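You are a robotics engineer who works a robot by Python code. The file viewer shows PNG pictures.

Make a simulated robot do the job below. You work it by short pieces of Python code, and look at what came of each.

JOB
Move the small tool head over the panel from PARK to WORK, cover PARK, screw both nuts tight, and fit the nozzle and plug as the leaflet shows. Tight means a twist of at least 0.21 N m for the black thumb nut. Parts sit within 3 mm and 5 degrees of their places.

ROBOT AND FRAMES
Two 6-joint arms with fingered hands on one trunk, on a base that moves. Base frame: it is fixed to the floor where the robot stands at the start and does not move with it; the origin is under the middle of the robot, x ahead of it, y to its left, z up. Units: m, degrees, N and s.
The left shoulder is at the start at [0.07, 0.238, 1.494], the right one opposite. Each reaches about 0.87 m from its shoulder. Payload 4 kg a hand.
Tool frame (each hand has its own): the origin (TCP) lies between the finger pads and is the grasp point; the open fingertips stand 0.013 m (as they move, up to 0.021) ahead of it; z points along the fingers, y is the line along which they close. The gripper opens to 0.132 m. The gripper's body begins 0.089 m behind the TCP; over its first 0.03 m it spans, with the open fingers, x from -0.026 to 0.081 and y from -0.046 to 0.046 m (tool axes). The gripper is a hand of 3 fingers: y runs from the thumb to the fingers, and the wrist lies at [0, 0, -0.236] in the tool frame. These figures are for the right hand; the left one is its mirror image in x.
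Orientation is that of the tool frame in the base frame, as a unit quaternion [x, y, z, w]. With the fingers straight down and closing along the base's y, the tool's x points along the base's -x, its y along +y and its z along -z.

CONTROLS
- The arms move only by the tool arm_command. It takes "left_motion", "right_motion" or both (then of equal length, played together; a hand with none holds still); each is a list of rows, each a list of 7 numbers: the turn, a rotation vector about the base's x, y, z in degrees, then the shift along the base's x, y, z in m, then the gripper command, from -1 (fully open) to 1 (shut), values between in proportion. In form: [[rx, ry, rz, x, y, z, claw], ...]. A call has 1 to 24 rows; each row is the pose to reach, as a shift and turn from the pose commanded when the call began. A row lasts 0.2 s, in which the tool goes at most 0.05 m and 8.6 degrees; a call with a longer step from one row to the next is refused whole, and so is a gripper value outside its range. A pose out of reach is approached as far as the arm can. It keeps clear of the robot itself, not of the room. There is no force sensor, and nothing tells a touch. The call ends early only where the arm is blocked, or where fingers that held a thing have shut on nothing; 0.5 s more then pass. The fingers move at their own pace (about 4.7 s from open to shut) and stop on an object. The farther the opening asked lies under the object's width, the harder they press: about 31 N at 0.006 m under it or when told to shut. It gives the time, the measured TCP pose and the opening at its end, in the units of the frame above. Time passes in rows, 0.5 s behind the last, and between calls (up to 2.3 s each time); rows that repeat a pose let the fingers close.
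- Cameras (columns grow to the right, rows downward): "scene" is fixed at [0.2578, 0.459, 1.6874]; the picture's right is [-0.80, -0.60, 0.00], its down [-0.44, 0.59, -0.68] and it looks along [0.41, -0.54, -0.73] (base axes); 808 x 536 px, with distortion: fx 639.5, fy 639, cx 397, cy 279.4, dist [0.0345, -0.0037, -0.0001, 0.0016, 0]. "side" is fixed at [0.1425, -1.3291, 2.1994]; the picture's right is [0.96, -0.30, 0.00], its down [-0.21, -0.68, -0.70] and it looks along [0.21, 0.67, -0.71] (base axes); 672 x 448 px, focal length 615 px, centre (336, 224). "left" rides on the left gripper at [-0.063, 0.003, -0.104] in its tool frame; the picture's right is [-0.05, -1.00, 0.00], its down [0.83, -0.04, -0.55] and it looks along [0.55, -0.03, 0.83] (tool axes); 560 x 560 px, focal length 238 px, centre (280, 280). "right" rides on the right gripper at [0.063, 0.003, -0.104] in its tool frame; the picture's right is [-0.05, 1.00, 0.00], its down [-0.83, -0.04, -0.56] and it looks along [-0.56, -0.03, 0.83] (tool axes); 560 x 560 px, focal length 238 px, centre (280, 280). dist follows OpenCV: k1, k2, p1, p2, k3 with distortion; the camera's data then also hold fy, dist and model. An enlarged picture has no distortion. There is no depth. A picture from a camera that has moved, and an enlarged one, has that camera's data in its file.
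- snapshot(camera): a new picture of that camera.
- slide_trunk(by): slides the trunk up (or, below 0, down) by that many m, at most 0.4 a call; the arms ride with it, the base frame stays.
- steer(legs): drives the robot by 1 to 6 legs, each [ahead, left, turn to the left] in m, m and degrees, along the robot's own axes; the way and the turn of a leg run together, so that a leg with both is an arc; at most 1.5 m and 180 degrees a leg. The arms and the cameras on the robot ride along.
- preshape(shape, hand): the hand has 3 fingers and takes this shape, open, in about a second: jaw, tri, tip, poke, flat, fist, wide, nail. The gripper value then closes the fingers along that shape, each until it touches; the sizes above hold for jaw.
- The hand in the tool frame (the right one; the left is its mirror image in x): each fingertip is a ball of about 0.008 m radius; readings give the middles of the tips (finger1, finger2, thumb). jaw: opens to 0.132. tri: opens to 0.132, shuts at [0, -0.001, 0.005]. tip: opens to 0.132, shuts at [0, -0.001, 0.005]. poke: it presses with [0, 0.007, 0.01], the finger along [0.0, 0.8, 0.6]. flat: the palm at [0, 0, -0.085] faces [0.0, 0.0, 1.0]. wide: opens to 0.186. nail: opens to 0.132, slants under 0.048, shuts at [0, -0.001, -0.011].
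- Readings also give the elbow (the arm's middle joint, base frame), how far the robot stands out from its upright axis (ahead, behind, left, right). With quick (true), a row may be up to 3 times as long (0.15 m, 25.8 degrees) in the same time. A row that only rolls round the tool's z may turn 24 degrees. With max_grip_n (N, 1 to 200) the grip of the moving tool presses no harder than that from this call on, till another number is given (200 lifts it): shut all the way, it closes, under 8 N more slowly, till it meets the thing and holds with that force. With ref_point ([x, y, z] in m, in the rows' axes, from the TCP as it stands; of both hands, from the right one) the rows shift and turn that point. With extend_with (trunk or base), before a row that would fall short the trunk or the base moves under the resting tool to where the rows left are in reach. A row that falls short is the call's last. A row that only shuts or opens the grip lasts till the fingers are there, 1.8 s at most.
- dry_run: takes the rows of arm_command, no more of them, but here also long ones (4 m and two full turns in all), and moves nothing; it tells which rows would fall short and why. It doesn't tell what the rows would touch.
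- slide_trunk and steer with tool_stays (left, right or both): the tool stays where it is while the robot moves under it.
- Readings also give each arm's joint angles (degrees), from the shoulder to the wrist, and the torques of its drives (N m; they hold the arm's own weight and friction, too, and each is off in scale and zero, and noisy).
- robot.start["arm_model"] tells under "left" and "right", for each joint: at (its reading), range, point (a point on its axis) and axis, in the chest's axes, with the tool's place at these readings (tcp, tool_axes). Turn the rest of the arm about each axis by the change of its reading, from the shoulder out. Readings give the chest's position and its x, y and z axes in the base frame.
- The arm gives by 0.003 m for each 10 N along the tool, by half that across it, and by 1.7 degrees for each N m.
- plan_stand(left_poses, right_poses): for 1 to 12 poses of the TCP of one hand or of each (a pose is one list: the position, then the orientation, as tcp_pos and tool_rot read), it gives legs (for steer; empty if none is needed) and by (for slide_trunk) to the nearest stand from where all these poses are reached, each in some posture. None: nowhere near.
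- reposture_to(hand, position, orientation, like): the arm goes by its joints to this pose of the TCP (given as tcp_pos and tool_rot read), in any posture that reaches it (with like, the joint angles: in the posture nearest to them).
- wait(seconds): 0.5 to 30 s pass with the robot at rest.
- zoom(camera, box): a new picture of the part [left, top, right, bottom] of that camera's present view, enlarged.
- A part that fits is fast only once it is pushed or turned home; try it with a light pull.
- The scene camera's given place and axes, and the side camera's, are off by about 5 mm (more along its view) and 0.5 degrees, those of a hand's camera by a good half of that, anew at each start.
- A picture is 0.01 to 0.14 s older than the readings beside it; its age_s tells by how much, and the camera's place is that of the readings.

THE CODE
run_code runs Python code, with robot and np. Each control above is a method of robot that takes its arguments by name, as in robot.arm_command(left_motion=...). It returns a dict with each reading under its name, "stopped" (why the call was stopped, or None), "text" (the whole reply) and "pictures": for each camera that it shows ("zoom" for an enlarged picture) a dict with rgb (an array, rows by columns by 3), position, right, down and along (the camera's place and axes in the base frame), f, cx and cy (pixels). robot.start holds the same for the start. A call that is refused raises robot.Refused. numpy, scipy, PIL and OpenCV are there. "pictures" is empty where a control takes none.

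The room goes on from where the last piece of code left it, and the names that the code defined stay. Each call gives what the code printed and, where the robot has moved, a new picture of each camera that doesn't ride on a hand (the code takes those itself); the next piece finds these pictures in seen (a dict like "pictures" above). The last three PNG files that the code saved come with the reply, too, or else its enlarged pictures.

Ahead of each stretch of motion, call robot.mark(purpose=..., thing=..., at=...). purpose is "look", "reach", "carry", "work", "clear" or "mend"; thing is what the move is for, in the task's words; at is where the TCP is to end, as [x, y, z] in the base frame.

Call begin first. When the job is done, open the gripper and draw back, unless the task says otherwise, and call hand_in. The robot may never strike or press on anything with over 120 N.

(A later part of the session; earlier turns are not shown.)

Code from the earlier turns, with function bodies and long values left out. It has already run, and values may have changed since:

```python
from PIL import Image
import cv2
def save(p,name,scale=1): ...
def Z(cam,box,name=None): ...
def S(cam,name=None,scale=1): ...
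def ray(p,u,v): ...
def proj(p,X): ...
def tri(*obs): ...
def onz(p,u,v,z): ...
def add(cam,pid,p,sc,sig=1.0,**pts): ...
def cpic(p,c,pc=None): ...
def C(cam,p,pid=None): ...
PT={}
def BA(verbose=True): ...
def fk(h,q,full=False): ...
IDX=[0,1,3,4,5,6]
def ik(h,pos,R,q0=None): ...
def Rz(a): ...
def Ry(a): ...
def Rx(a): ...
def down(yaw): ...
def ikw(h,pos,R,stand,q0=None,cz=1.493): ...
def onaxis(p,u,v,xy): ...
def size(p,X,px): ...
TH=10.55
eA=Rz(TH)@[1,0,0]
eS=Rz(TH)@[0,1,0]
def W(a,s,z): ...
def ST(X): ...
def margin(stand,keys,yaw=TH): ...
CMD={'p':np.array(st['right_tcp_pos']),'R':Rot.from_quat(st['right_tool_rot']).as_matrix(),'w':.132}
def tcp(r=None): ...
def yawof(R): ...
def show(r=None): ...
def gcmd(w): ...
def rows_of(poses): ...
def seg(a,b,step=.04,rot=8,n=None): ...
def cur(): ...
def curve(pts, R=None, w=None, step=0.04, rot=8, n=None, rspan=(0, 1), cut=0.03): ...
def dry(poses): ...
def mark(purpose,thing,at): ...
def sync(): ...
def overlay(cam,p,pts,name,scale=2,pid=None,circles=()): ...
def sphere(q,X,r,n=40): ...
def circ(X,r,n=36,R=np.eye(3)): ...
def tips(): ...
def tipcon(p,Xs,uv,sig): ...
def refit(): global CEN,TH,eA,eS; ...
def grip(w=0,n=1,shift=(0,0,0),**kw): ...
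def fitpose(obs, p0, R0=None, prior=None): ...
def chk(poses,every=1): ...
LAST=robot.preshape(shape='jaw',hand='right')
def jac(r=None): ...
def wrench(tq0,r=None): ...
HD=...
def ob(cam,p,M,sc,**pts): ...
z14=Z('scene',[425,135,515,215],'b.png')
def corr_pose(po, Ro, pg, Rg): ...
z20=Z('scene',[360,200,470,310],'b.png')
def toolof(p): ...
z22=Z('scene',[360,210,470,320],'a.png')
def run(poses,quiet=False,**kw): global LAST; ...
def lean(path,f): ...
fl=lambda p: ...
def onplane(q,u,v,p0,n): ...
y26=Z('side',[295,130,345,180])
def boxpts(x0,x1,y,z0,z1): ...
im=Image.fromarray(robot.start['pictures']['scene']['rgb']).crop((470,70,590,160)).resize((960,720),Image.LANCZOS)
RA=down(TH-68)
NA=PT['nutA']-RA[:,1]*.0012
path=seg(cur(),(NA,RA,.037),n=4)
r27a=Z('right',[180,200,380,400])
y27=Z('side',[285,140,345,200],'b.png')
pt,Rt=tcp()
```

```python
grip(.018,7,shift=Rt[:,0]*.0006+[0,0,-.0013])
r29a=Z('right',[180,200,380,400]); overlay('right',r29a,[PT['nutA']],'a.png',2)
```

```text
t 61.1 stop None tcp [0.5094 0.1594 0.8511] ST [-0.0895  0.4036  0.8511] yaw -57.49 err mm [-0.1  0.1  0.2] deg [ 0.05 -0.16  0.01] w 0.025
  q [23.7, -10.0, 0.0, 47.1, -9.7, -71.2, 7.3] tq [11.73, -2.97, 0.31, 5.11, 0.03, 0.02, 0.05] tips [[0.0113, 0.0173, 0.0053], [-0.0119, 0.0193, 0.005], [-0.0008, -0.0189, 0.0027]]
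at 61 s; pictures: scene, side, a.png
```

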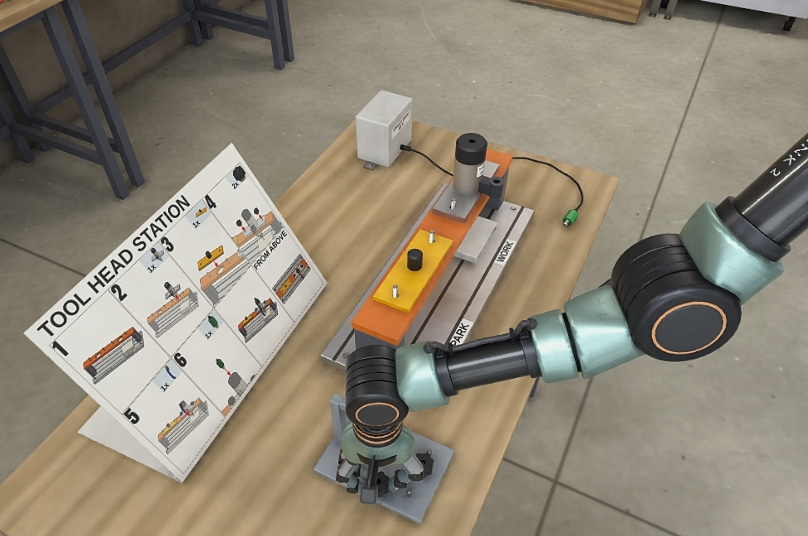

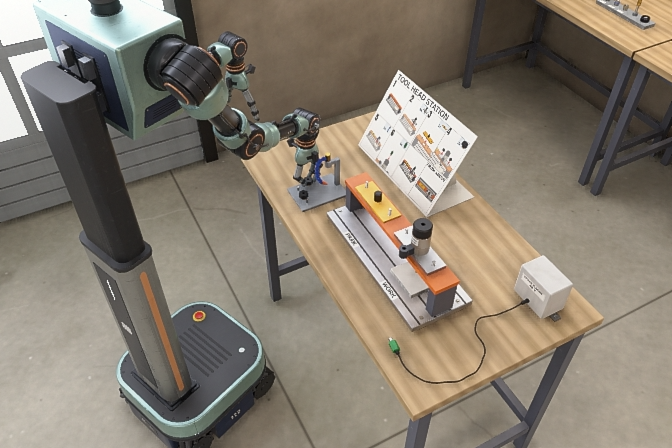

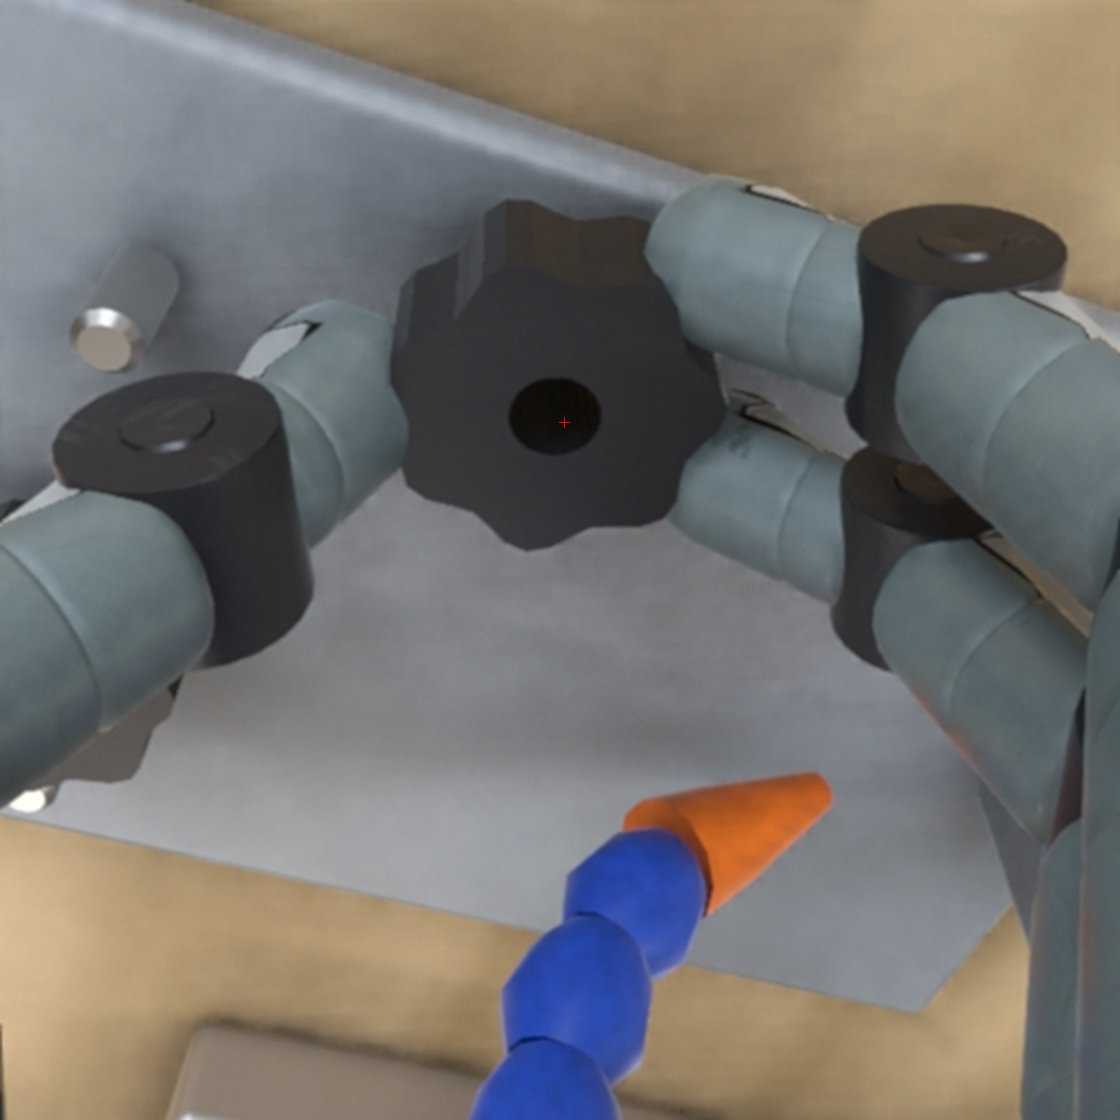

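```python
p,R,w=cur()
RW=down(TH-40); G=PT['sW1']-RW[:,1]*.0008; G[2]=1.013
mark('carry','nut',G)
pre=[(p,R,w),(p+[0,0,.004],R,w)]
CMD['p']=p+[0,0,.004]
path=curve([p+[0,0,.17],W(-.055,.12,1.035),G+[0,0,.02]+.01*eS,G],RW,step=.04,cut=.03,rspan=(.35,.85))
CMD['p']=p
path=lean(pre+path,fl)
dry(path); run(path)
r30a=Z('right',[180,200,380,400]); overlay('right',r30a,[PT['sW1']],'a.png',2)
z30=Z('scene',[420,160,490,230],'b.png'); y30=Z('side',[380,195,440,255],'c.png'); r30=S('right')
```

```text
every row is in reach
right fingertips at the last pose, as now bent (base frame): [[0.676, -0.244, 1.008], [0.698, -0.255, 1.008], [0.669, -0.282, 1.01]]
t 66.6 stop None tcp [ 0.6777 -0.2657  1.0142] ST [-0.0016 -0.045   1.0142] yaw -29.55 err mm [-1.  -0.8  1.2] deg [ 0.05 -0.25 -0.05] w 0.0249
  q [7.9, 50.5, 0.0, 70.7, 50.0, -85.0, -42.8] tq [7.45, 11.85, 0.17, 3.54, 0.06, -0.12, 0.1] tips [[0.0113, 0.0173, 0.0053], [-0.0122, 0.0189, 0.0039], [-0.0008, -0.0189, 0.0027]]
at 67 s; pictures: scene, side, a.png, b.png, c.png
```

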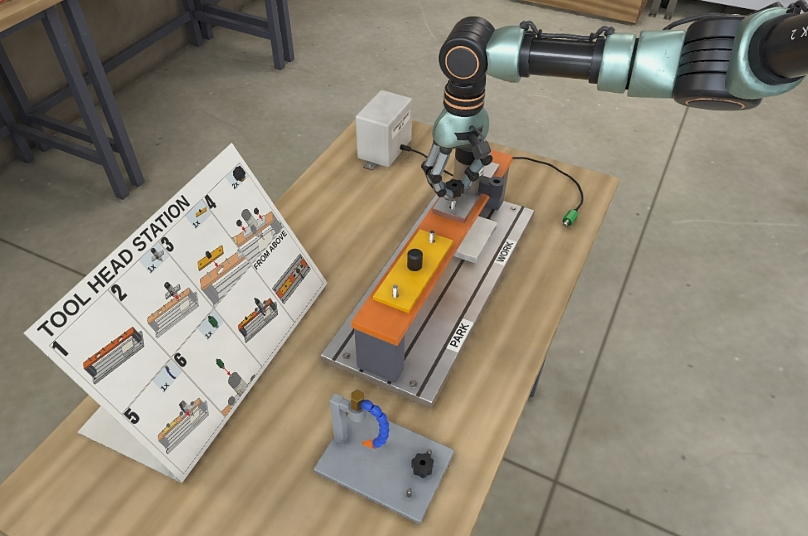

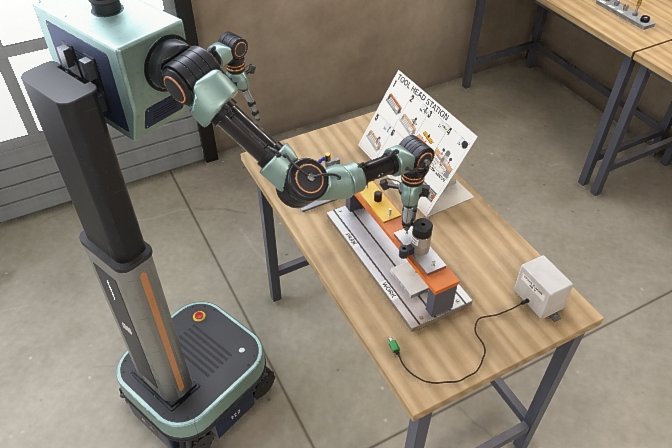

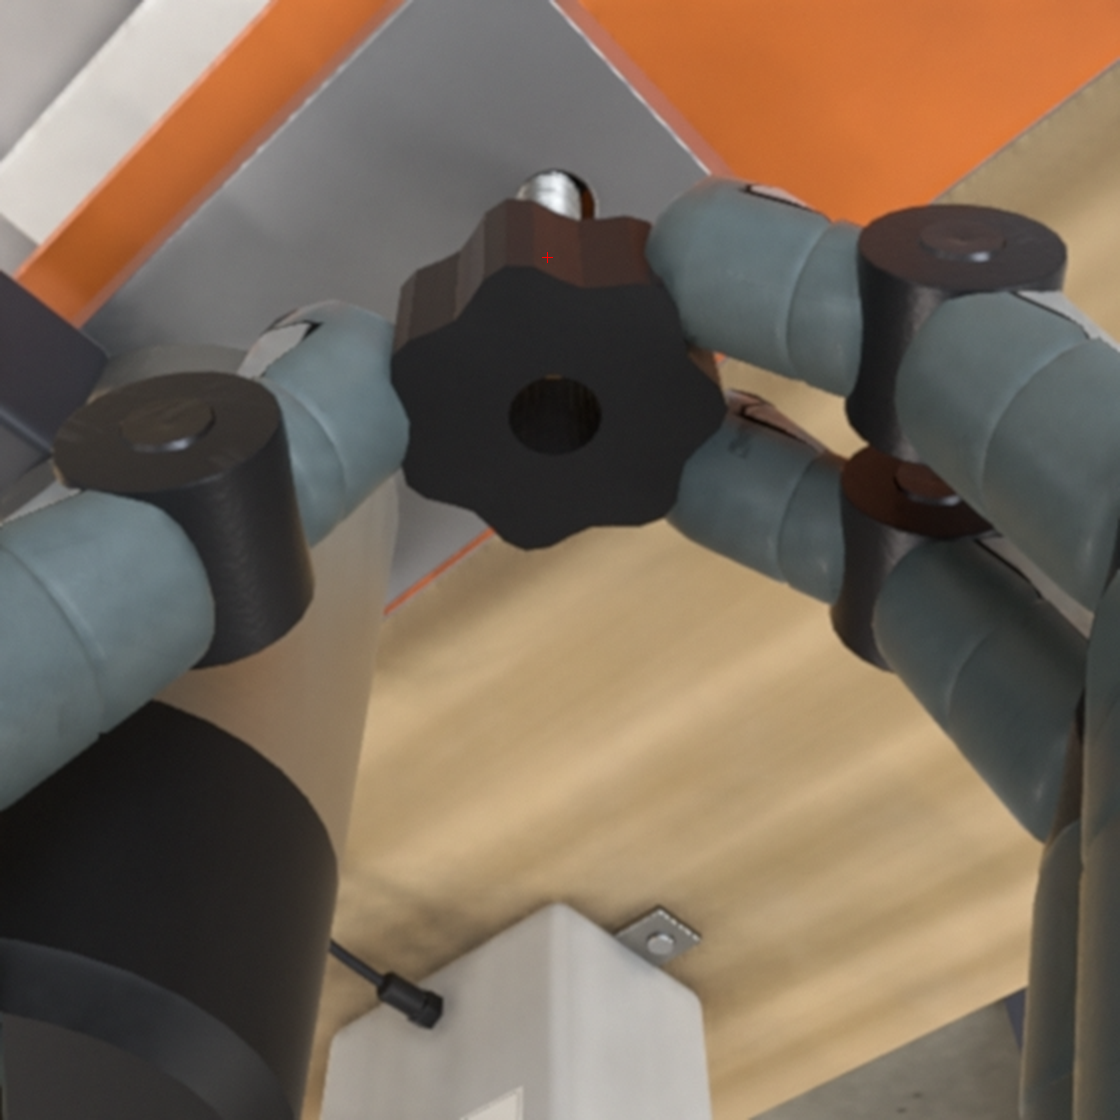

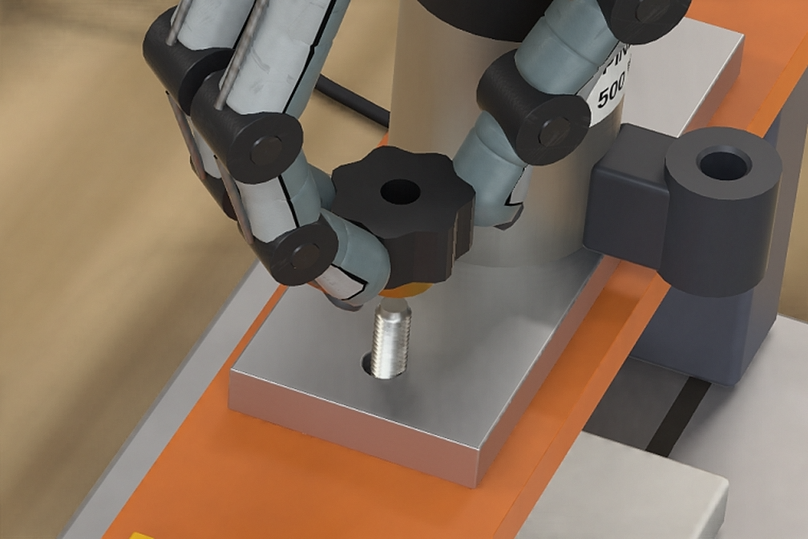

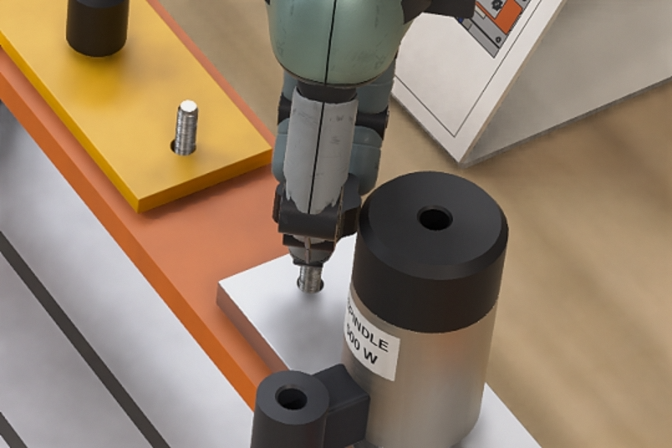

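```python
pt,Rt=tcp()
q=C('right',r30a)
X=onplane(q,555/2,415/2,pt+Rt@[0,0,-.0023],Rt[:,2]); NUT_T=Rt.T@(X-pt); print('hand',ST(X),NUT_T)
Xs=onz(C('scene',z30),400,191,X[2]); print('scene',ST(Xs)); print('stud scene',ST(onz(C('scene',z30),394,304,PT['sW1'][2])),'map',ST(PT['sW1']))
print('tri',ST(tri((q,555/2,415/2),(C('scene',z30),400,191))[0]))
def lobes(q,uv,X0,sc=2):
    an=[]
    for u,v in uv:
        d=onz(q,u/sc,v/sc,X0[2])-X0; an.append(np.arctan2(d@eS,d@eA))
    an=np.array(an); ph=np.angle(np.exp(7j*an).mean())/7
    k=np.round((an-ph)/(2*np.pi/7)); return [(q,.0162*np.array([np.cos(ph+kk*2*np.pi/7),np.sin(ph+kk*2*np.pi/7),0]),u/sc,v/sc) for kk,(u,v) in zip(k,uv)]
fitpose(lobes(q,[(510,267),(661,290),(728,410),(667,519),(528,551),(410,489),(392,360)],X)+[(q,(0,0,0),555/2,415/2)],X)
phW,RhW=fitpose(ob('scene',z30,HD,1,FL=(479,449),BL=(230,370),FR=(745,35),hold=(724,163))+ob('side',y30,HD,1,FL=(217,282),hold=(291,398),top=(434,218)),W(0,-.11,.967),prior=.1)
s1=PT['sW1']
overlay('right',r30a,[],'a.png',2,circles=[circ(s1-[0,0,.017],.004,16),circ(phW+RhW@HD['hL'],.0052,16),[phW+RhW@np.array([-.0298,y,0]) for y in np.linspace(0,.08,17)],[phW+RhW@np.array([x,.0828,0]) for x in np.linspace(-.03,.03,13)]]).crop((200,0,900,450)).resize((1400,900),Image.LANCZOS).save('a.png')
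overlay('side',y30,tips()+[s1,X],'b.png',1.5);
```

```text
hand [ 0.0012 -0.0439  1.0165] [-0.0014  0.0027 -0.0023]
scene [ 0.0007 -0.0435  1.0165]
stud scene [ 0.     -0.0443  0.9846] map [ 0.0001 -0.0438  0.9846]
tri [ 0.0011 -0.0439  1.0163]
fit ST [ 0.0018 -0.0442  1.0159] rot(a,s,z) [-1.29  0.4  -0.4 ] rms 0.82 max 1.58
fit ST [ 0.0008 -0.1094  0.9675] rot(a,s,z) [ 0.02  0.   -0.02] rms 0.54 max 1.36
at 67 s; pictures: a.png, b.png
```

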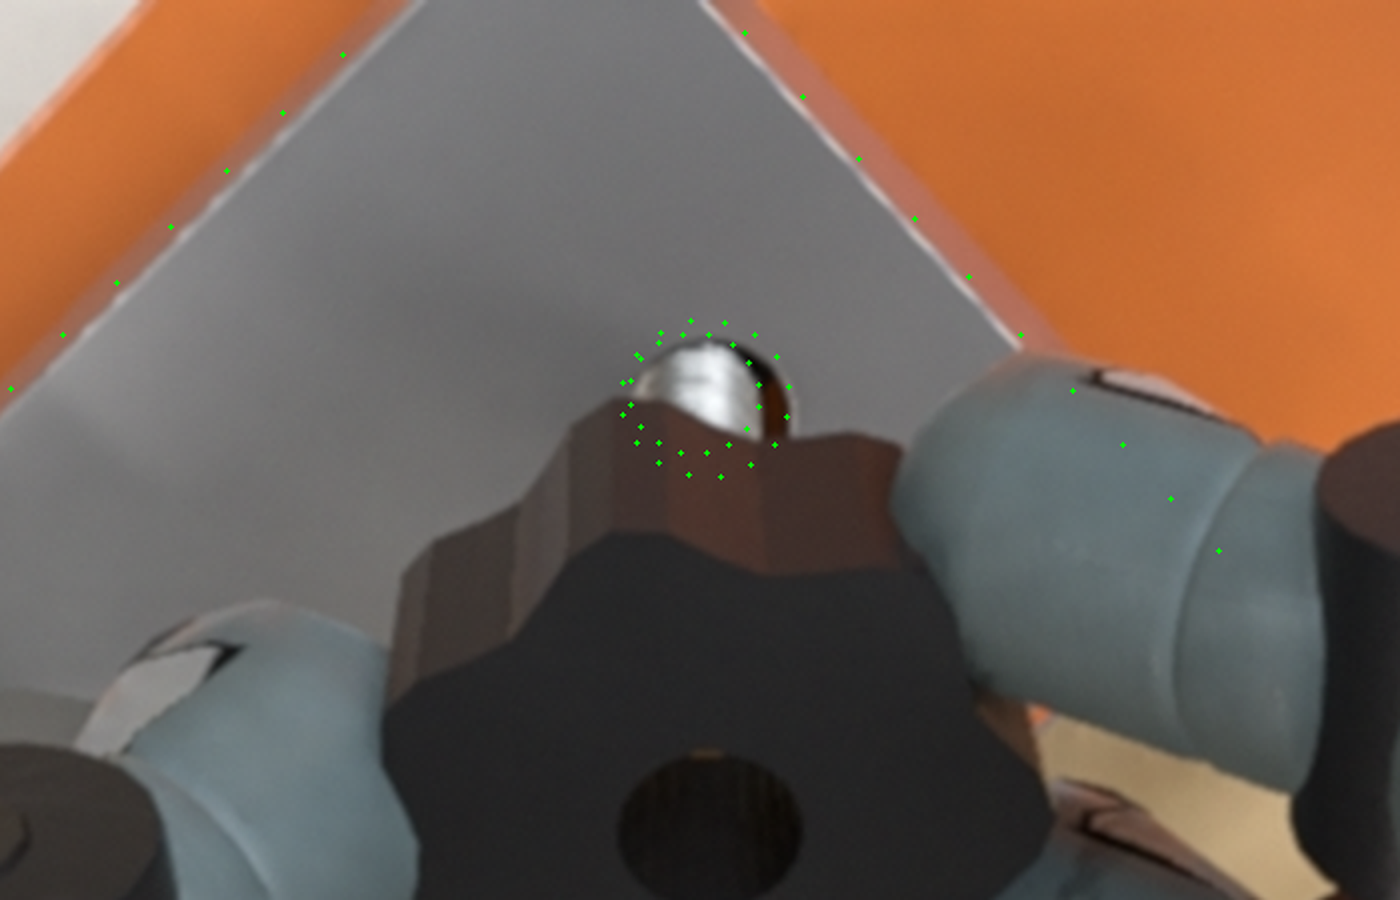

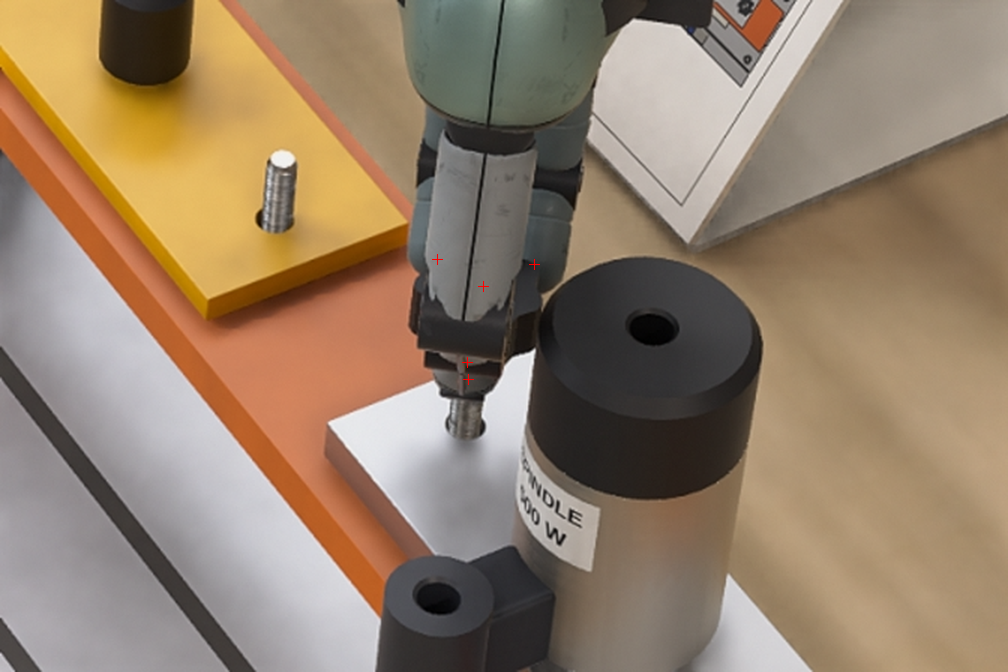

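```python
p,R,w=cur(); TQ0=LAST['right_joint torques']
p=p-.0005*eA-.0005*eS
mark('carry','nut',p-[0,0,.014])
run([(p-[0,0,d],R,w) for d in (.003,.006,.008,.010,.012,.014)]); print(wrench(TQ0))
r31a=Z('right',[180,200,380,400]); overlay('right',r31a,[],'a.png',1.5)
z31=Z('scene',[420,160,490,230],'b.png')
```

```text
t 68.1 stop None tcp [ 0.6772 -0.2661  0.9992] ST [-0.0021 -0.0453  0.9992] yaw -29.55 err mm [-1.1 -0.6  0.2] deg [ 0.05 -0.25 -0.05] w 0.0245
  q [8.4, 48.9, 0.0, 68.4, 48.5, -83.7, -44.1] tq [7.99, 11.49, 0.04, 3.61, 0.08, -0.12, 0.06] tips [[0.0113, 0.0173, 0.0053], [-0.0122, 0.0189, 0.0039], [-0.0008, -0.0189, 0.0027]]
[ 3.5581  0.6759 -1.0642 -0.1352  0.8421  0.0404]
at 68 s; pictures: scene, side, a.png, b.png
```

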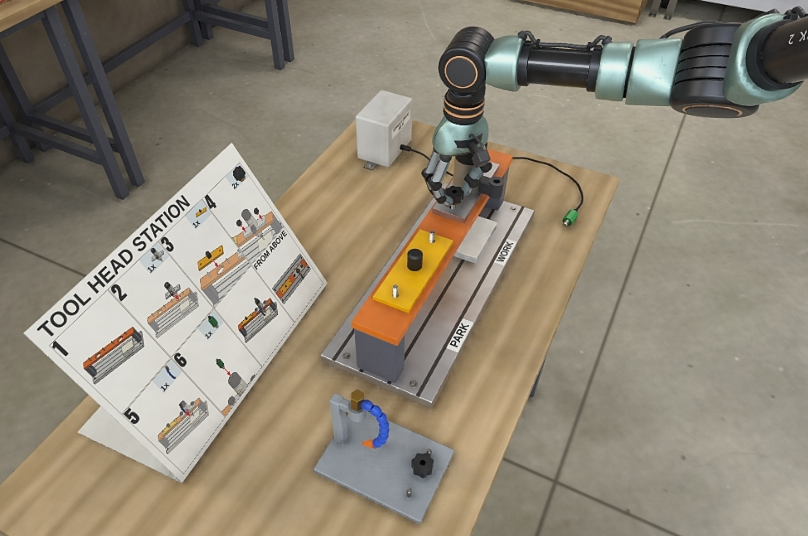

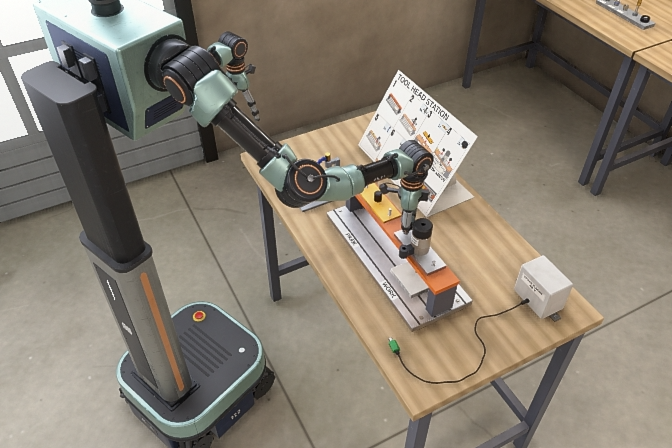

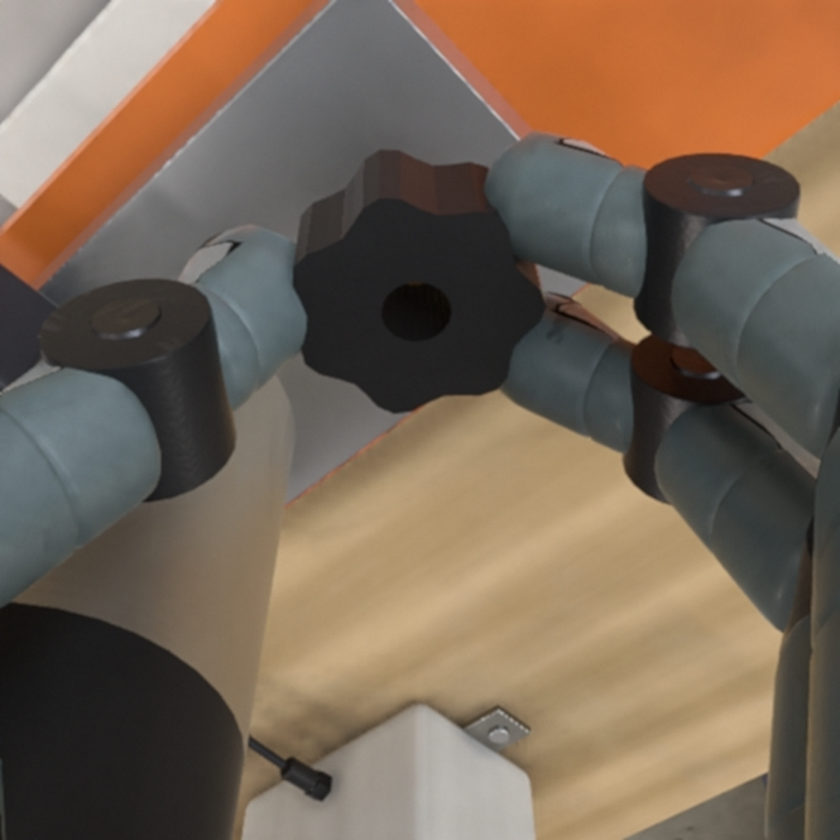

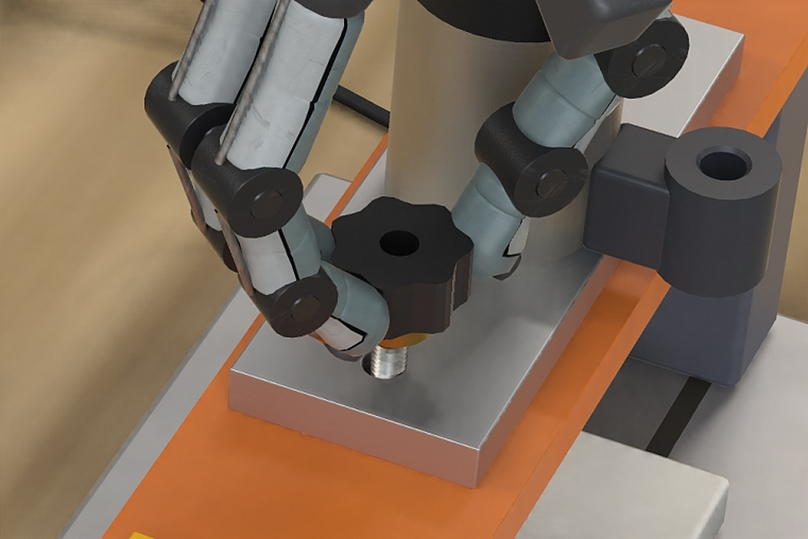

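```python
def fz(tq0,r=None):
    r=r or LAST; d=(np.array(r['right_joint torques'])-np.array(tq0))[IDX]; j=jac(r)[:,2]
    return round(float(d@j/(j@j)),1)
def holecen(p,uv,rad,thr=None):
    g=p['rgb'].astype(float).mean(2); g=cv2.GaussianBlur(g,(0,0),1)
    yy,xx=np.mgrid[:g.shape[0],:g.shape[1]]
    for it in range(3):
        m=(xx+.5-uv[0])**2+(yy+.5-uv[1])**2<rad**2
        lo,hi=np.percentile(g[m],[8,80]); k=m&(g<(thr or .35*lo+.65*hi))
        uv=(xx[k].mean()+.5,yy[k].mean()+.5)
    return np.array(uv)
def nutz(cam,p,stud,z0):
    q=C(cam,p); X=np.r_[stud[:2],z0]; rad=.0075*q['f']/np.linalg.norm(X-q['position'])
    uv=holecen(p,proj(q,X),rad); X,e=onaxis(q,*uv,stud); return round(X[2],4),round(e*1000,1),uv.round(1)
print(nutz('scene',z31,PT['sW1'],1.002))
TQ0=(np.array(TQ0)+LAST['right_joint torques'])/2
for i in range(4):
    p,R,w=cur(); run([(p-[0,0,.0015],R,w),(p-[0,0,.003],R,w)],quiet=True)
    z32=Z('scene',[420,160,490,230]); f=fz(TQ0)
    print(CMD['p'][2],tcp()[0][2],f,nutz('scene',z32,PT['sW1'],tcp()[0][2]+.003))
    if f<-3.5: break
save(z32,'b.png'); r32a=Z('right',[180,200,380,400]); save(r32a,'a.png',1.5); show()
```

```text
(np.float64(1.002), np.float64(0.2), array([399.6, 243.4]))
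0.9959999999999999 0.9969 0.0 (np.float64(0.9992), np.float64(0.3), array([399.3, 253.7]))
0.9929999999999999 0.9951 -2.1 (np.float64(0.9961), np.float64(0.3), array([398.2, 264.7]))
0.9899999999999999 0.9916 -5.2 (np.float64(0.9949), np.float64(0.2), array([397.2, 269.1]))
t 70.2 stop None tcp [ 0.6788 -0.2651  0.9916] ST [-0.0004 -0.0446  0.9916] yaw -29.55 err mm [0.5 0.4 1.6] deg [ 0.1  -0.5  -0.05] w 0.0241
  q [8.8, 48.0, 0.0, 67.1, 47.7, -82.7, -44.9] tq [5.38, 10.18, 0.14, 2.77, 0.53, -0.72, 0.0] tips [[0.0121, 0.0177, 0.0037], [-0.0119, 0.0176, 0.0042], [0.0003, -0.0201, 0.0028]]
at 70 s; pictures: scene, side, b.png, a.png
```

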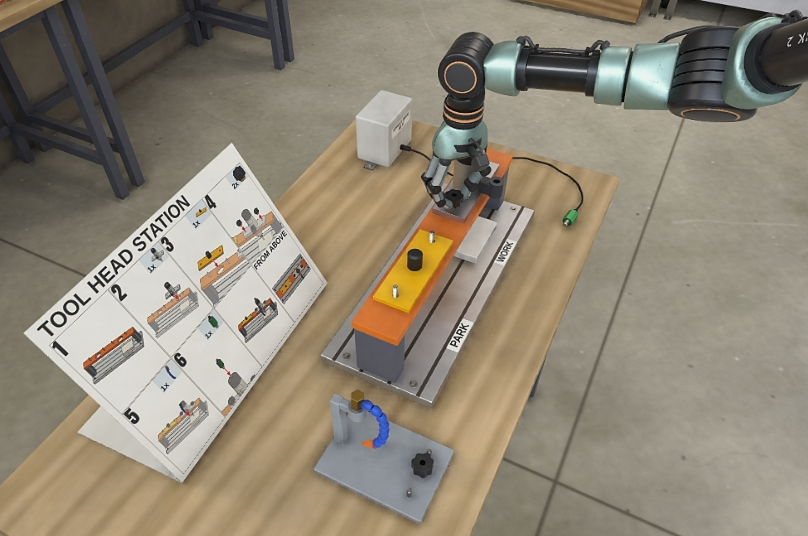

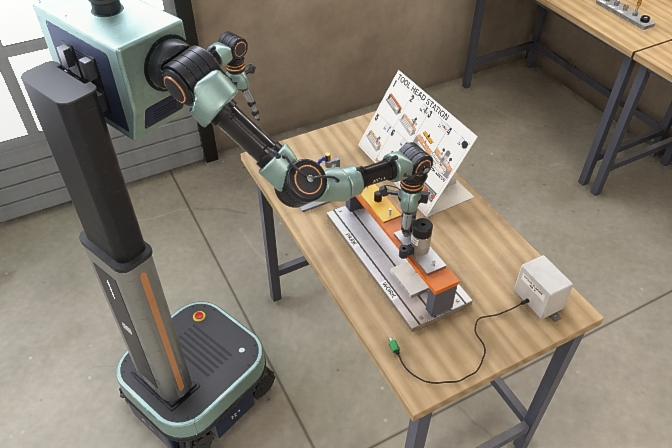

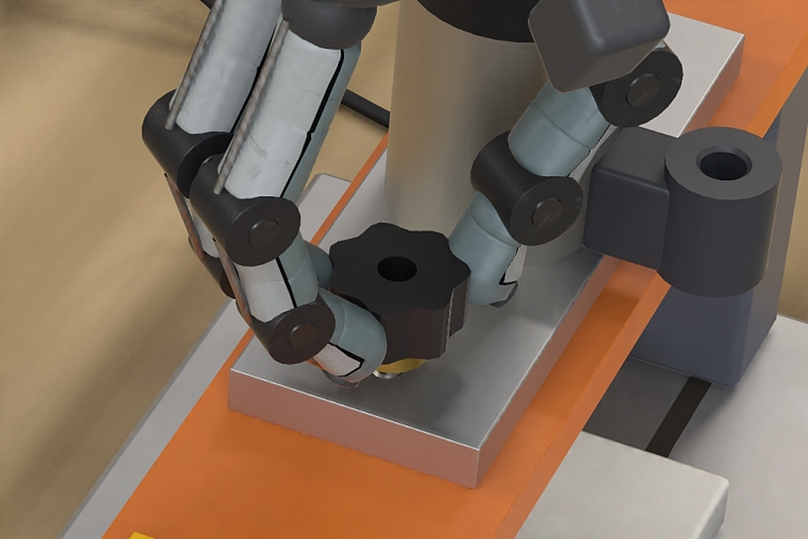

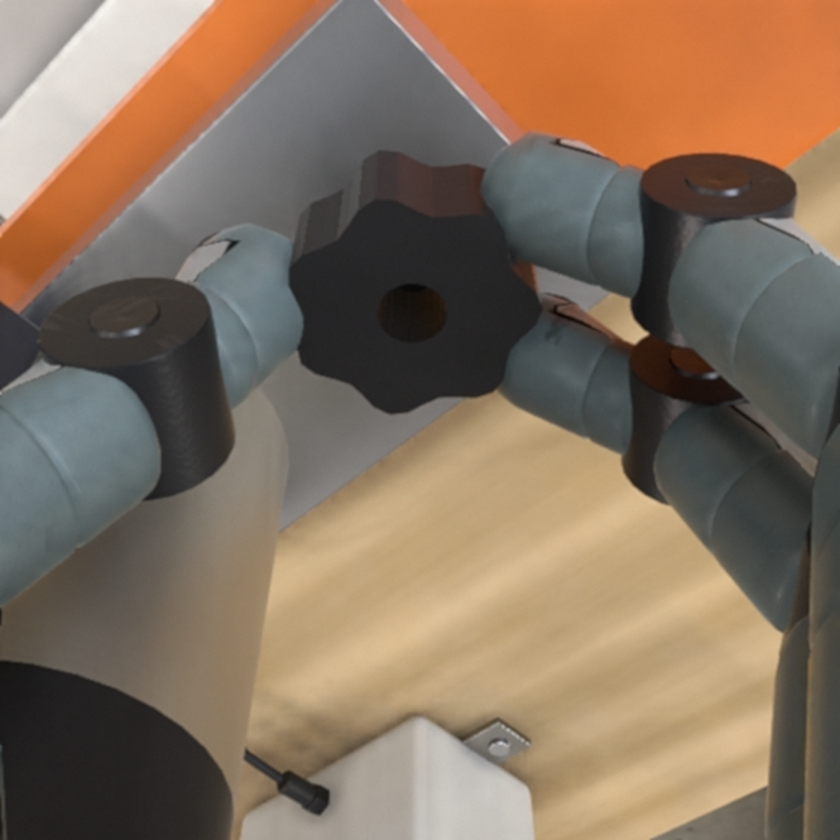

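```python
NT=np.array([-.0008,.002,0])
def turn(deg,dz=0,w=None,per=22):
    p,R,w0=cur(); c=p+R@NT; n=int(np.ceil(abs(deg)/per-1e-6)); out=[]
    for i in range(1,n+1):
        Ri=Rz(deg*i/n)@R; out.append((c-Ri@NT+[0,0,dz*i/n],Ri,w0 if w is None else w))
    return out
mark('work','nut',CMD['p'])
try: run(turn(-88,-.0006)); PER=22
except robot.Refused as e:
    print(e); PER=8.5; run(turn(-88,-.0006,per=PER))
z33=Z('scene',[420,160,490,230],'b.png'); print(fz(TQ0),nutz('scene',z33,PT['sW1'],.994))
r33a=Z('right',[130,180,430,480]); save(r33a,'a.png',1.5)
y33=Z('side',[380,195,440,255],'c.png')
```

```text
t 71.6 stop None tcp [ 0.6771 -0.2641  0.992 ] ST [-0.0019 -0.0433  0.992 ] yaw -117.33 err mm [-1.5 -1.6  2.6] deg [-0.43 -0.4   0.17] w 0.0241
  q [9.2, 47.4, 0.0, 67.2, 46.5, -83.4, 43.3] tq [6.91, 8.84, 0.16, 3.0, 0.52, -0.39, 0.03] tips [[0.0121, 0.0177, 0.0037], [-0.0119, 0.0176, 0.0042], [0.0003, -0.0201, 0.0028]]
-4.8 (np.float64(0.9946), np.float64(0.1), array([396.9, 270.1]))
at 72 s; pictures: scene, side, b.png, a.png, c.png
```

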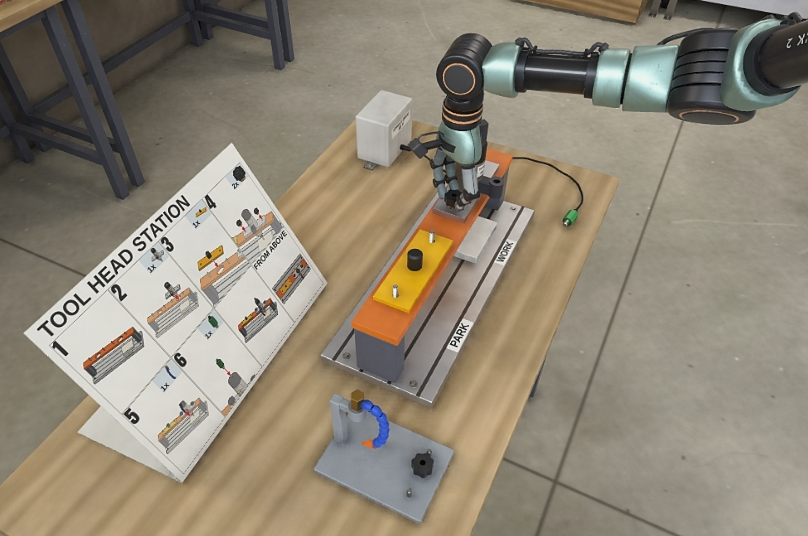

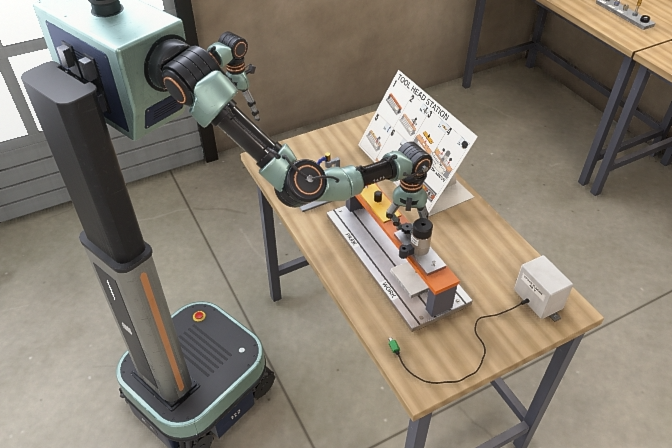

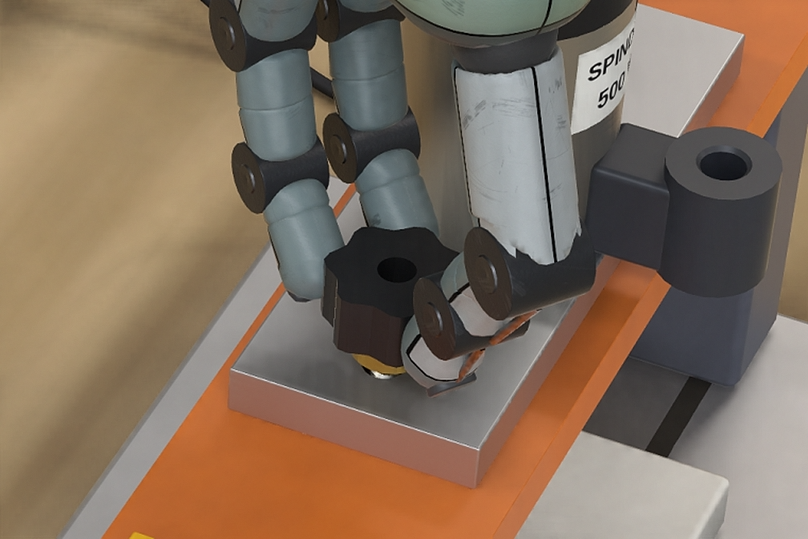

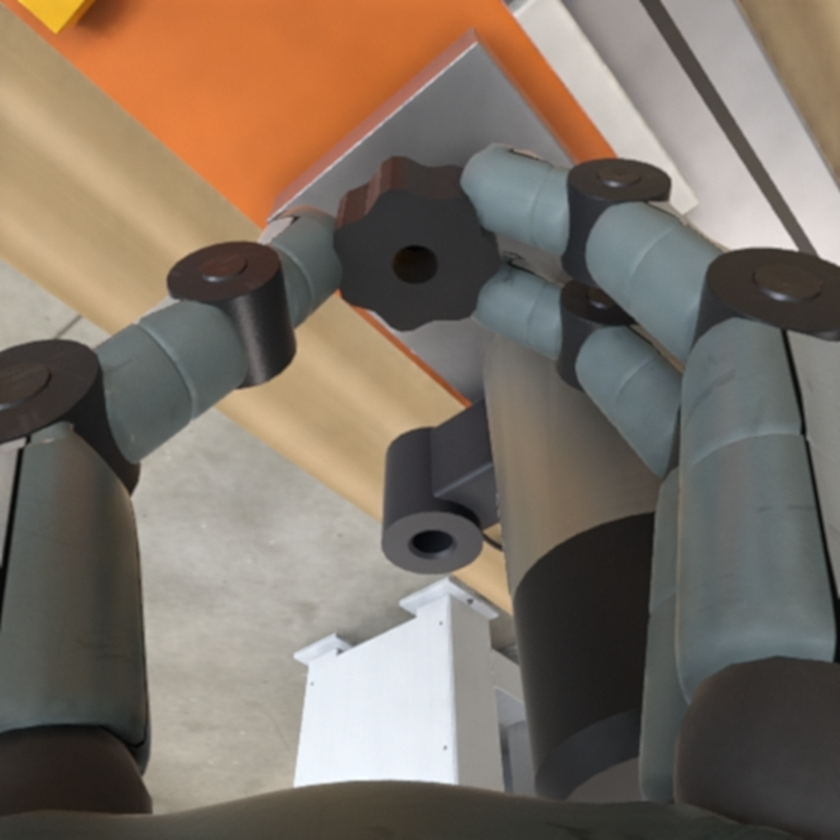

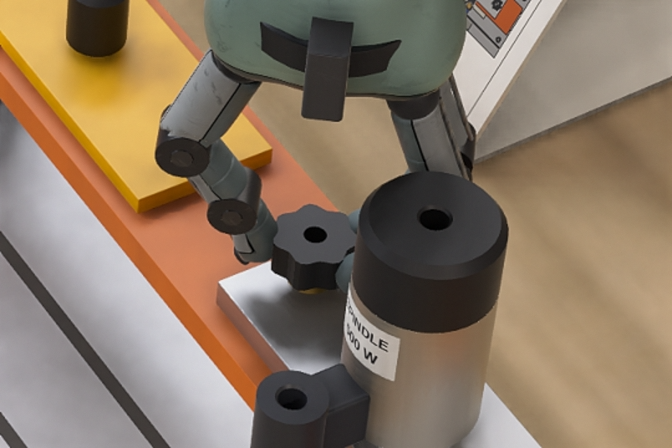

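```python
FREE=np.array([-.0009,-.0007,.0005])
def nutpose(stud,psi,ztop,w):
    R=down(TH+psi); p=np.r_[stud[:2],ztop-.0028]-R@NT-FREE; return (p,R,w)
def regrip(stud,psi0,ztop,wo=.037,wc=.018,hold=1):
    psi=(yawof(CMD['R'])-TH); n=int(np.ceil(abs(psi0-psi)/23))
    return [nutpose(stud,psi,ztop,wo)]*3+[nutpose(stud,psi+(psi0-psi)*i/n,ztop,wo) for i in range(1,n+1)]+[nutpose(stud,psi0,ztop,wc)]*(1+hold)
def stroke(stud,psi0,psi1,ztop,dz,wc=.018,per=23):
    n=int(np.ceil(abs(psi1-psi0)/per))
    return [nutpose(stud,psi0+(psi1-psi0)*i/n,ztop+dz*i/n,wc) for i in range(1,n+1)]
S1=PT['sW1']
mark('work','nut',nutpose(S1,-128,.994,0)[0])
run(regrip(S1,-40,.9946))
r34a=Z('right',[180,200,380,400]); save(r34a,'a.png',1.2)
z34=Z('scene',[420,160,490,230]); print(fz(TQ0),nutz('scene',z34,S1,.994))
run(stroke(S1,-40,-128,.9946,-.0006))
r35a=Z('right',[180,200,380,400]); save(r35a,'c.png',1.2)
z35=Z('scene',[420,160,490,230],'b.png'); print(fz(TQ0),nutz('scene',z35,S1,.994))
```

```text
t 74.5 stop None tcp [ 0.6774 -0.2648  0.9912] ST [-0.0017 -0.0441  0.9912] yaw -29.66 err mm [-0.9  0.1 -0.1] deg [ 0.    0.   -0.16] w 0.0236
  q [9.0, 47.8, 0.0, 67.0, 47.3, -83.2, -44.6] tq [8.06, 11.1, -0.15, 4.38, 0.2, 0.09, 0.05] tips [[0.0121, 0.0177, 0.0037], [-0.0119, 0.0194, 0.0049], [-0.0003, -0.0198, 0.0042]]
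0.3 (np.float64(0.9946), np.float64(0.2), array([397.1, 270.2]))
t 75.8 stop None tcp [ 0.6794 -0.2615  0.9908] ST [ 0.0009 -0.0412  0.9908] yaw -117.58 err mm [0.8 0.4 0.1] deg [-0.22  0.14 -0.09] w 0.0236
  q [9.7, 47.2, 0.0, 66.7, 46.4, -83.7, 43.3] tq [8.62, 12.06, 0.25, 3.86, 0.0, 0.07, 0.08] tips [[0.0121, 0.0177, 0.0037], [-0.0119, 0.0194, 0.0049], [-0.0003, -0.0198, 0.0042]]
1.8 (np.float64(0.9943), np.float64(0.2), array([396.9, 271.1]))
at 76 s; pictures: scene, side, a.png, c.png, b.png
```

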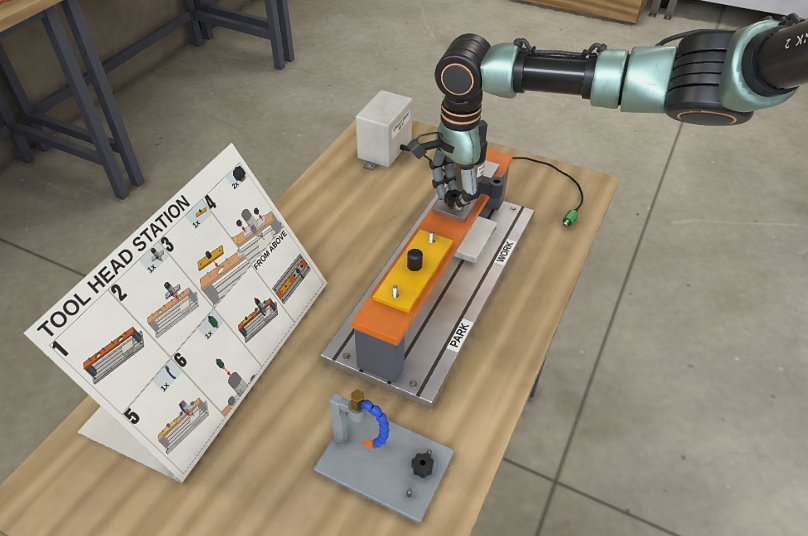

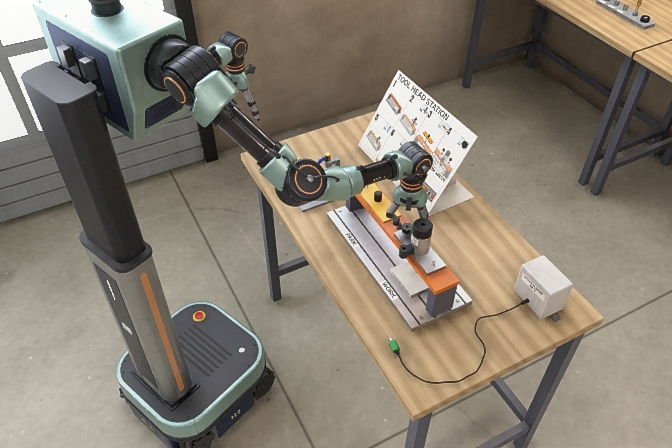

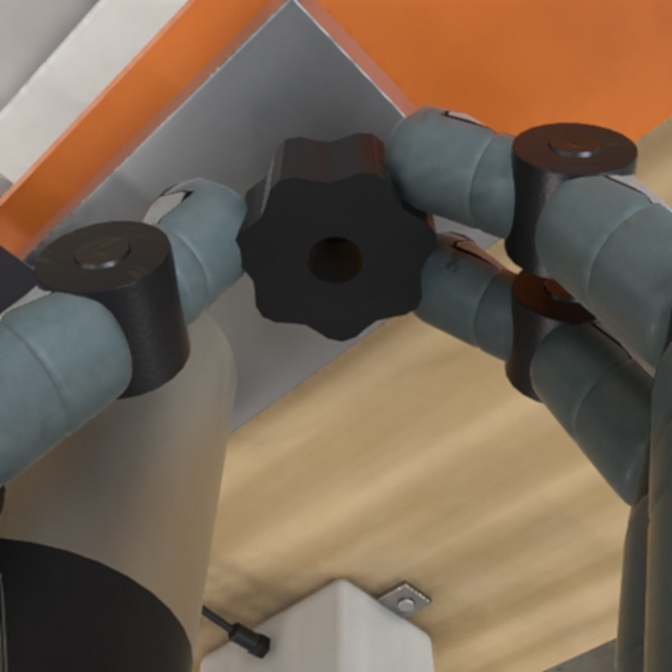

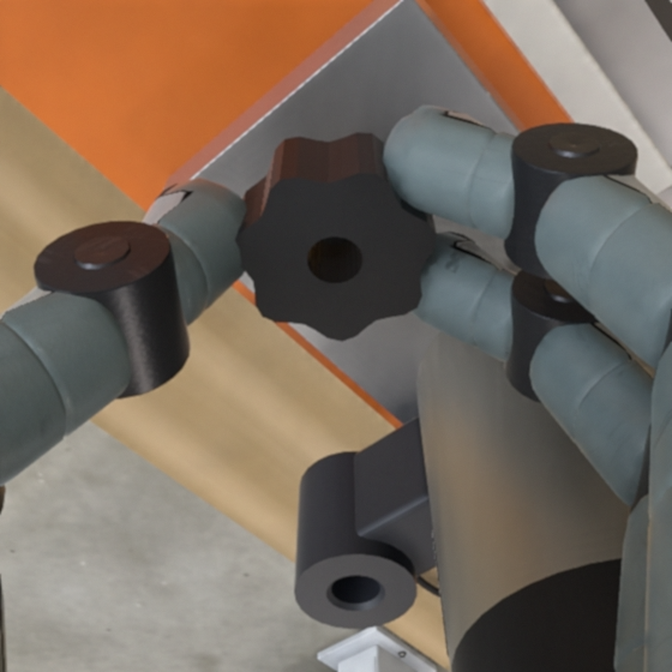

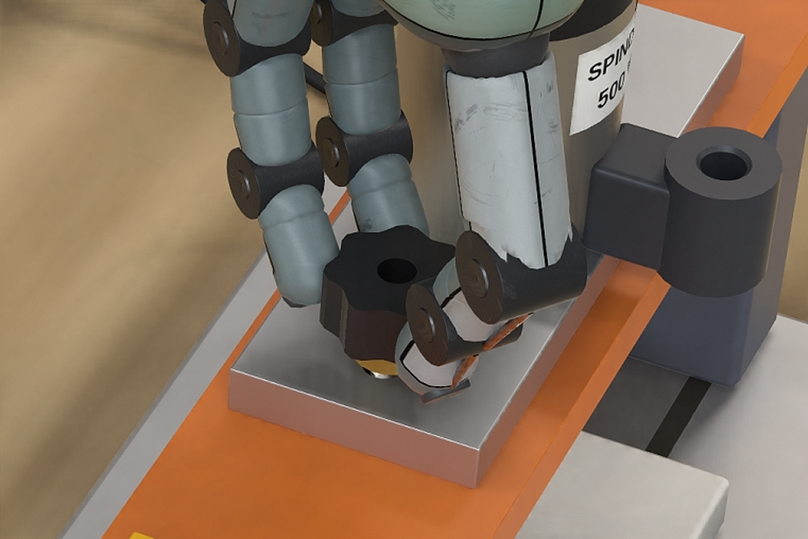

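```python
im=overlay('scene',z33,[],None,4,circles=[circ(np.r_[S1[:2],.9946-.022],.009,40)]).crop((1250,1250,1900,1650)).resize((1300,800)); im.save('c.png')
def cycle(stud,psi0,psi1,ztop,cam='scene',box=[420,160,490,230]):
    run(regrip(stud,psi0,ztop)+stroke(stud,psi0,psi1,ztop,-.0003),quiet=True)
    z=Z(cam,box); nz=nutz(cam,z,stud,ztop)
    pt,Rt=tcp(); tq=LAST['right_joint torques']
    print('t',LAST['clock'],'nut',nz,'tq',tq[4:],'fz',fz(TQ0),'yawerr %.2f'%(yawof(Rt)-yawof(CMD['R'])),'err',((pt-CMD['p'])*1000).round(1),'w',LAST['right_gripper_width'])
    return nz[0],tq[6],z
FREE=np.array([-.0003,0,.0002])
zt=.9943
for i in range(4):
    zt,tq,z=cycle(S1,-38,-129,zt)
    if tq>.16: break
save(z,'b.png'); r36a=Z('right',[180,200,380,400]); save(r36a,'a.png',1.2)
```

```text
t 79.8 nut (np.float64(0.994), np.float64(0.2), array([396.9, 272.2])) tq [-0.04, -0.61, 0.11] fz -0.3 yawerr 0.09 err [-0.1  0.5  0.5] w 0.0251
t 84.7 nut (np.float64(0.9937), np.float64(0.2), array([396.9, 273.4])) tq [-0.38, -0.38, 0.16] fz 1.1 yawerr 0.09 err [ 0.8  1.5 -1.8] w 0.0226
t 89.7 nut (np.float64(0.9934), np.float64(0.2), array([396.7, 274.5])) tq [-0.27, -0.27, 0.05] fz 0.5 yawerr -0.07 err [ 0.5  2.  -0.6] w 0.0234
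t 94.8 nut (np.float64(0.993), np.float64(0.2), array([396.5, 275.6])) tq [-0.31, -0.75, 0.04] fz -0.2 yawerr -0.07 err [ 0.6  2.1 -0.4] w 0.0237
at 95 s; pictures: scene, side, c.png, b.png, a.png
```

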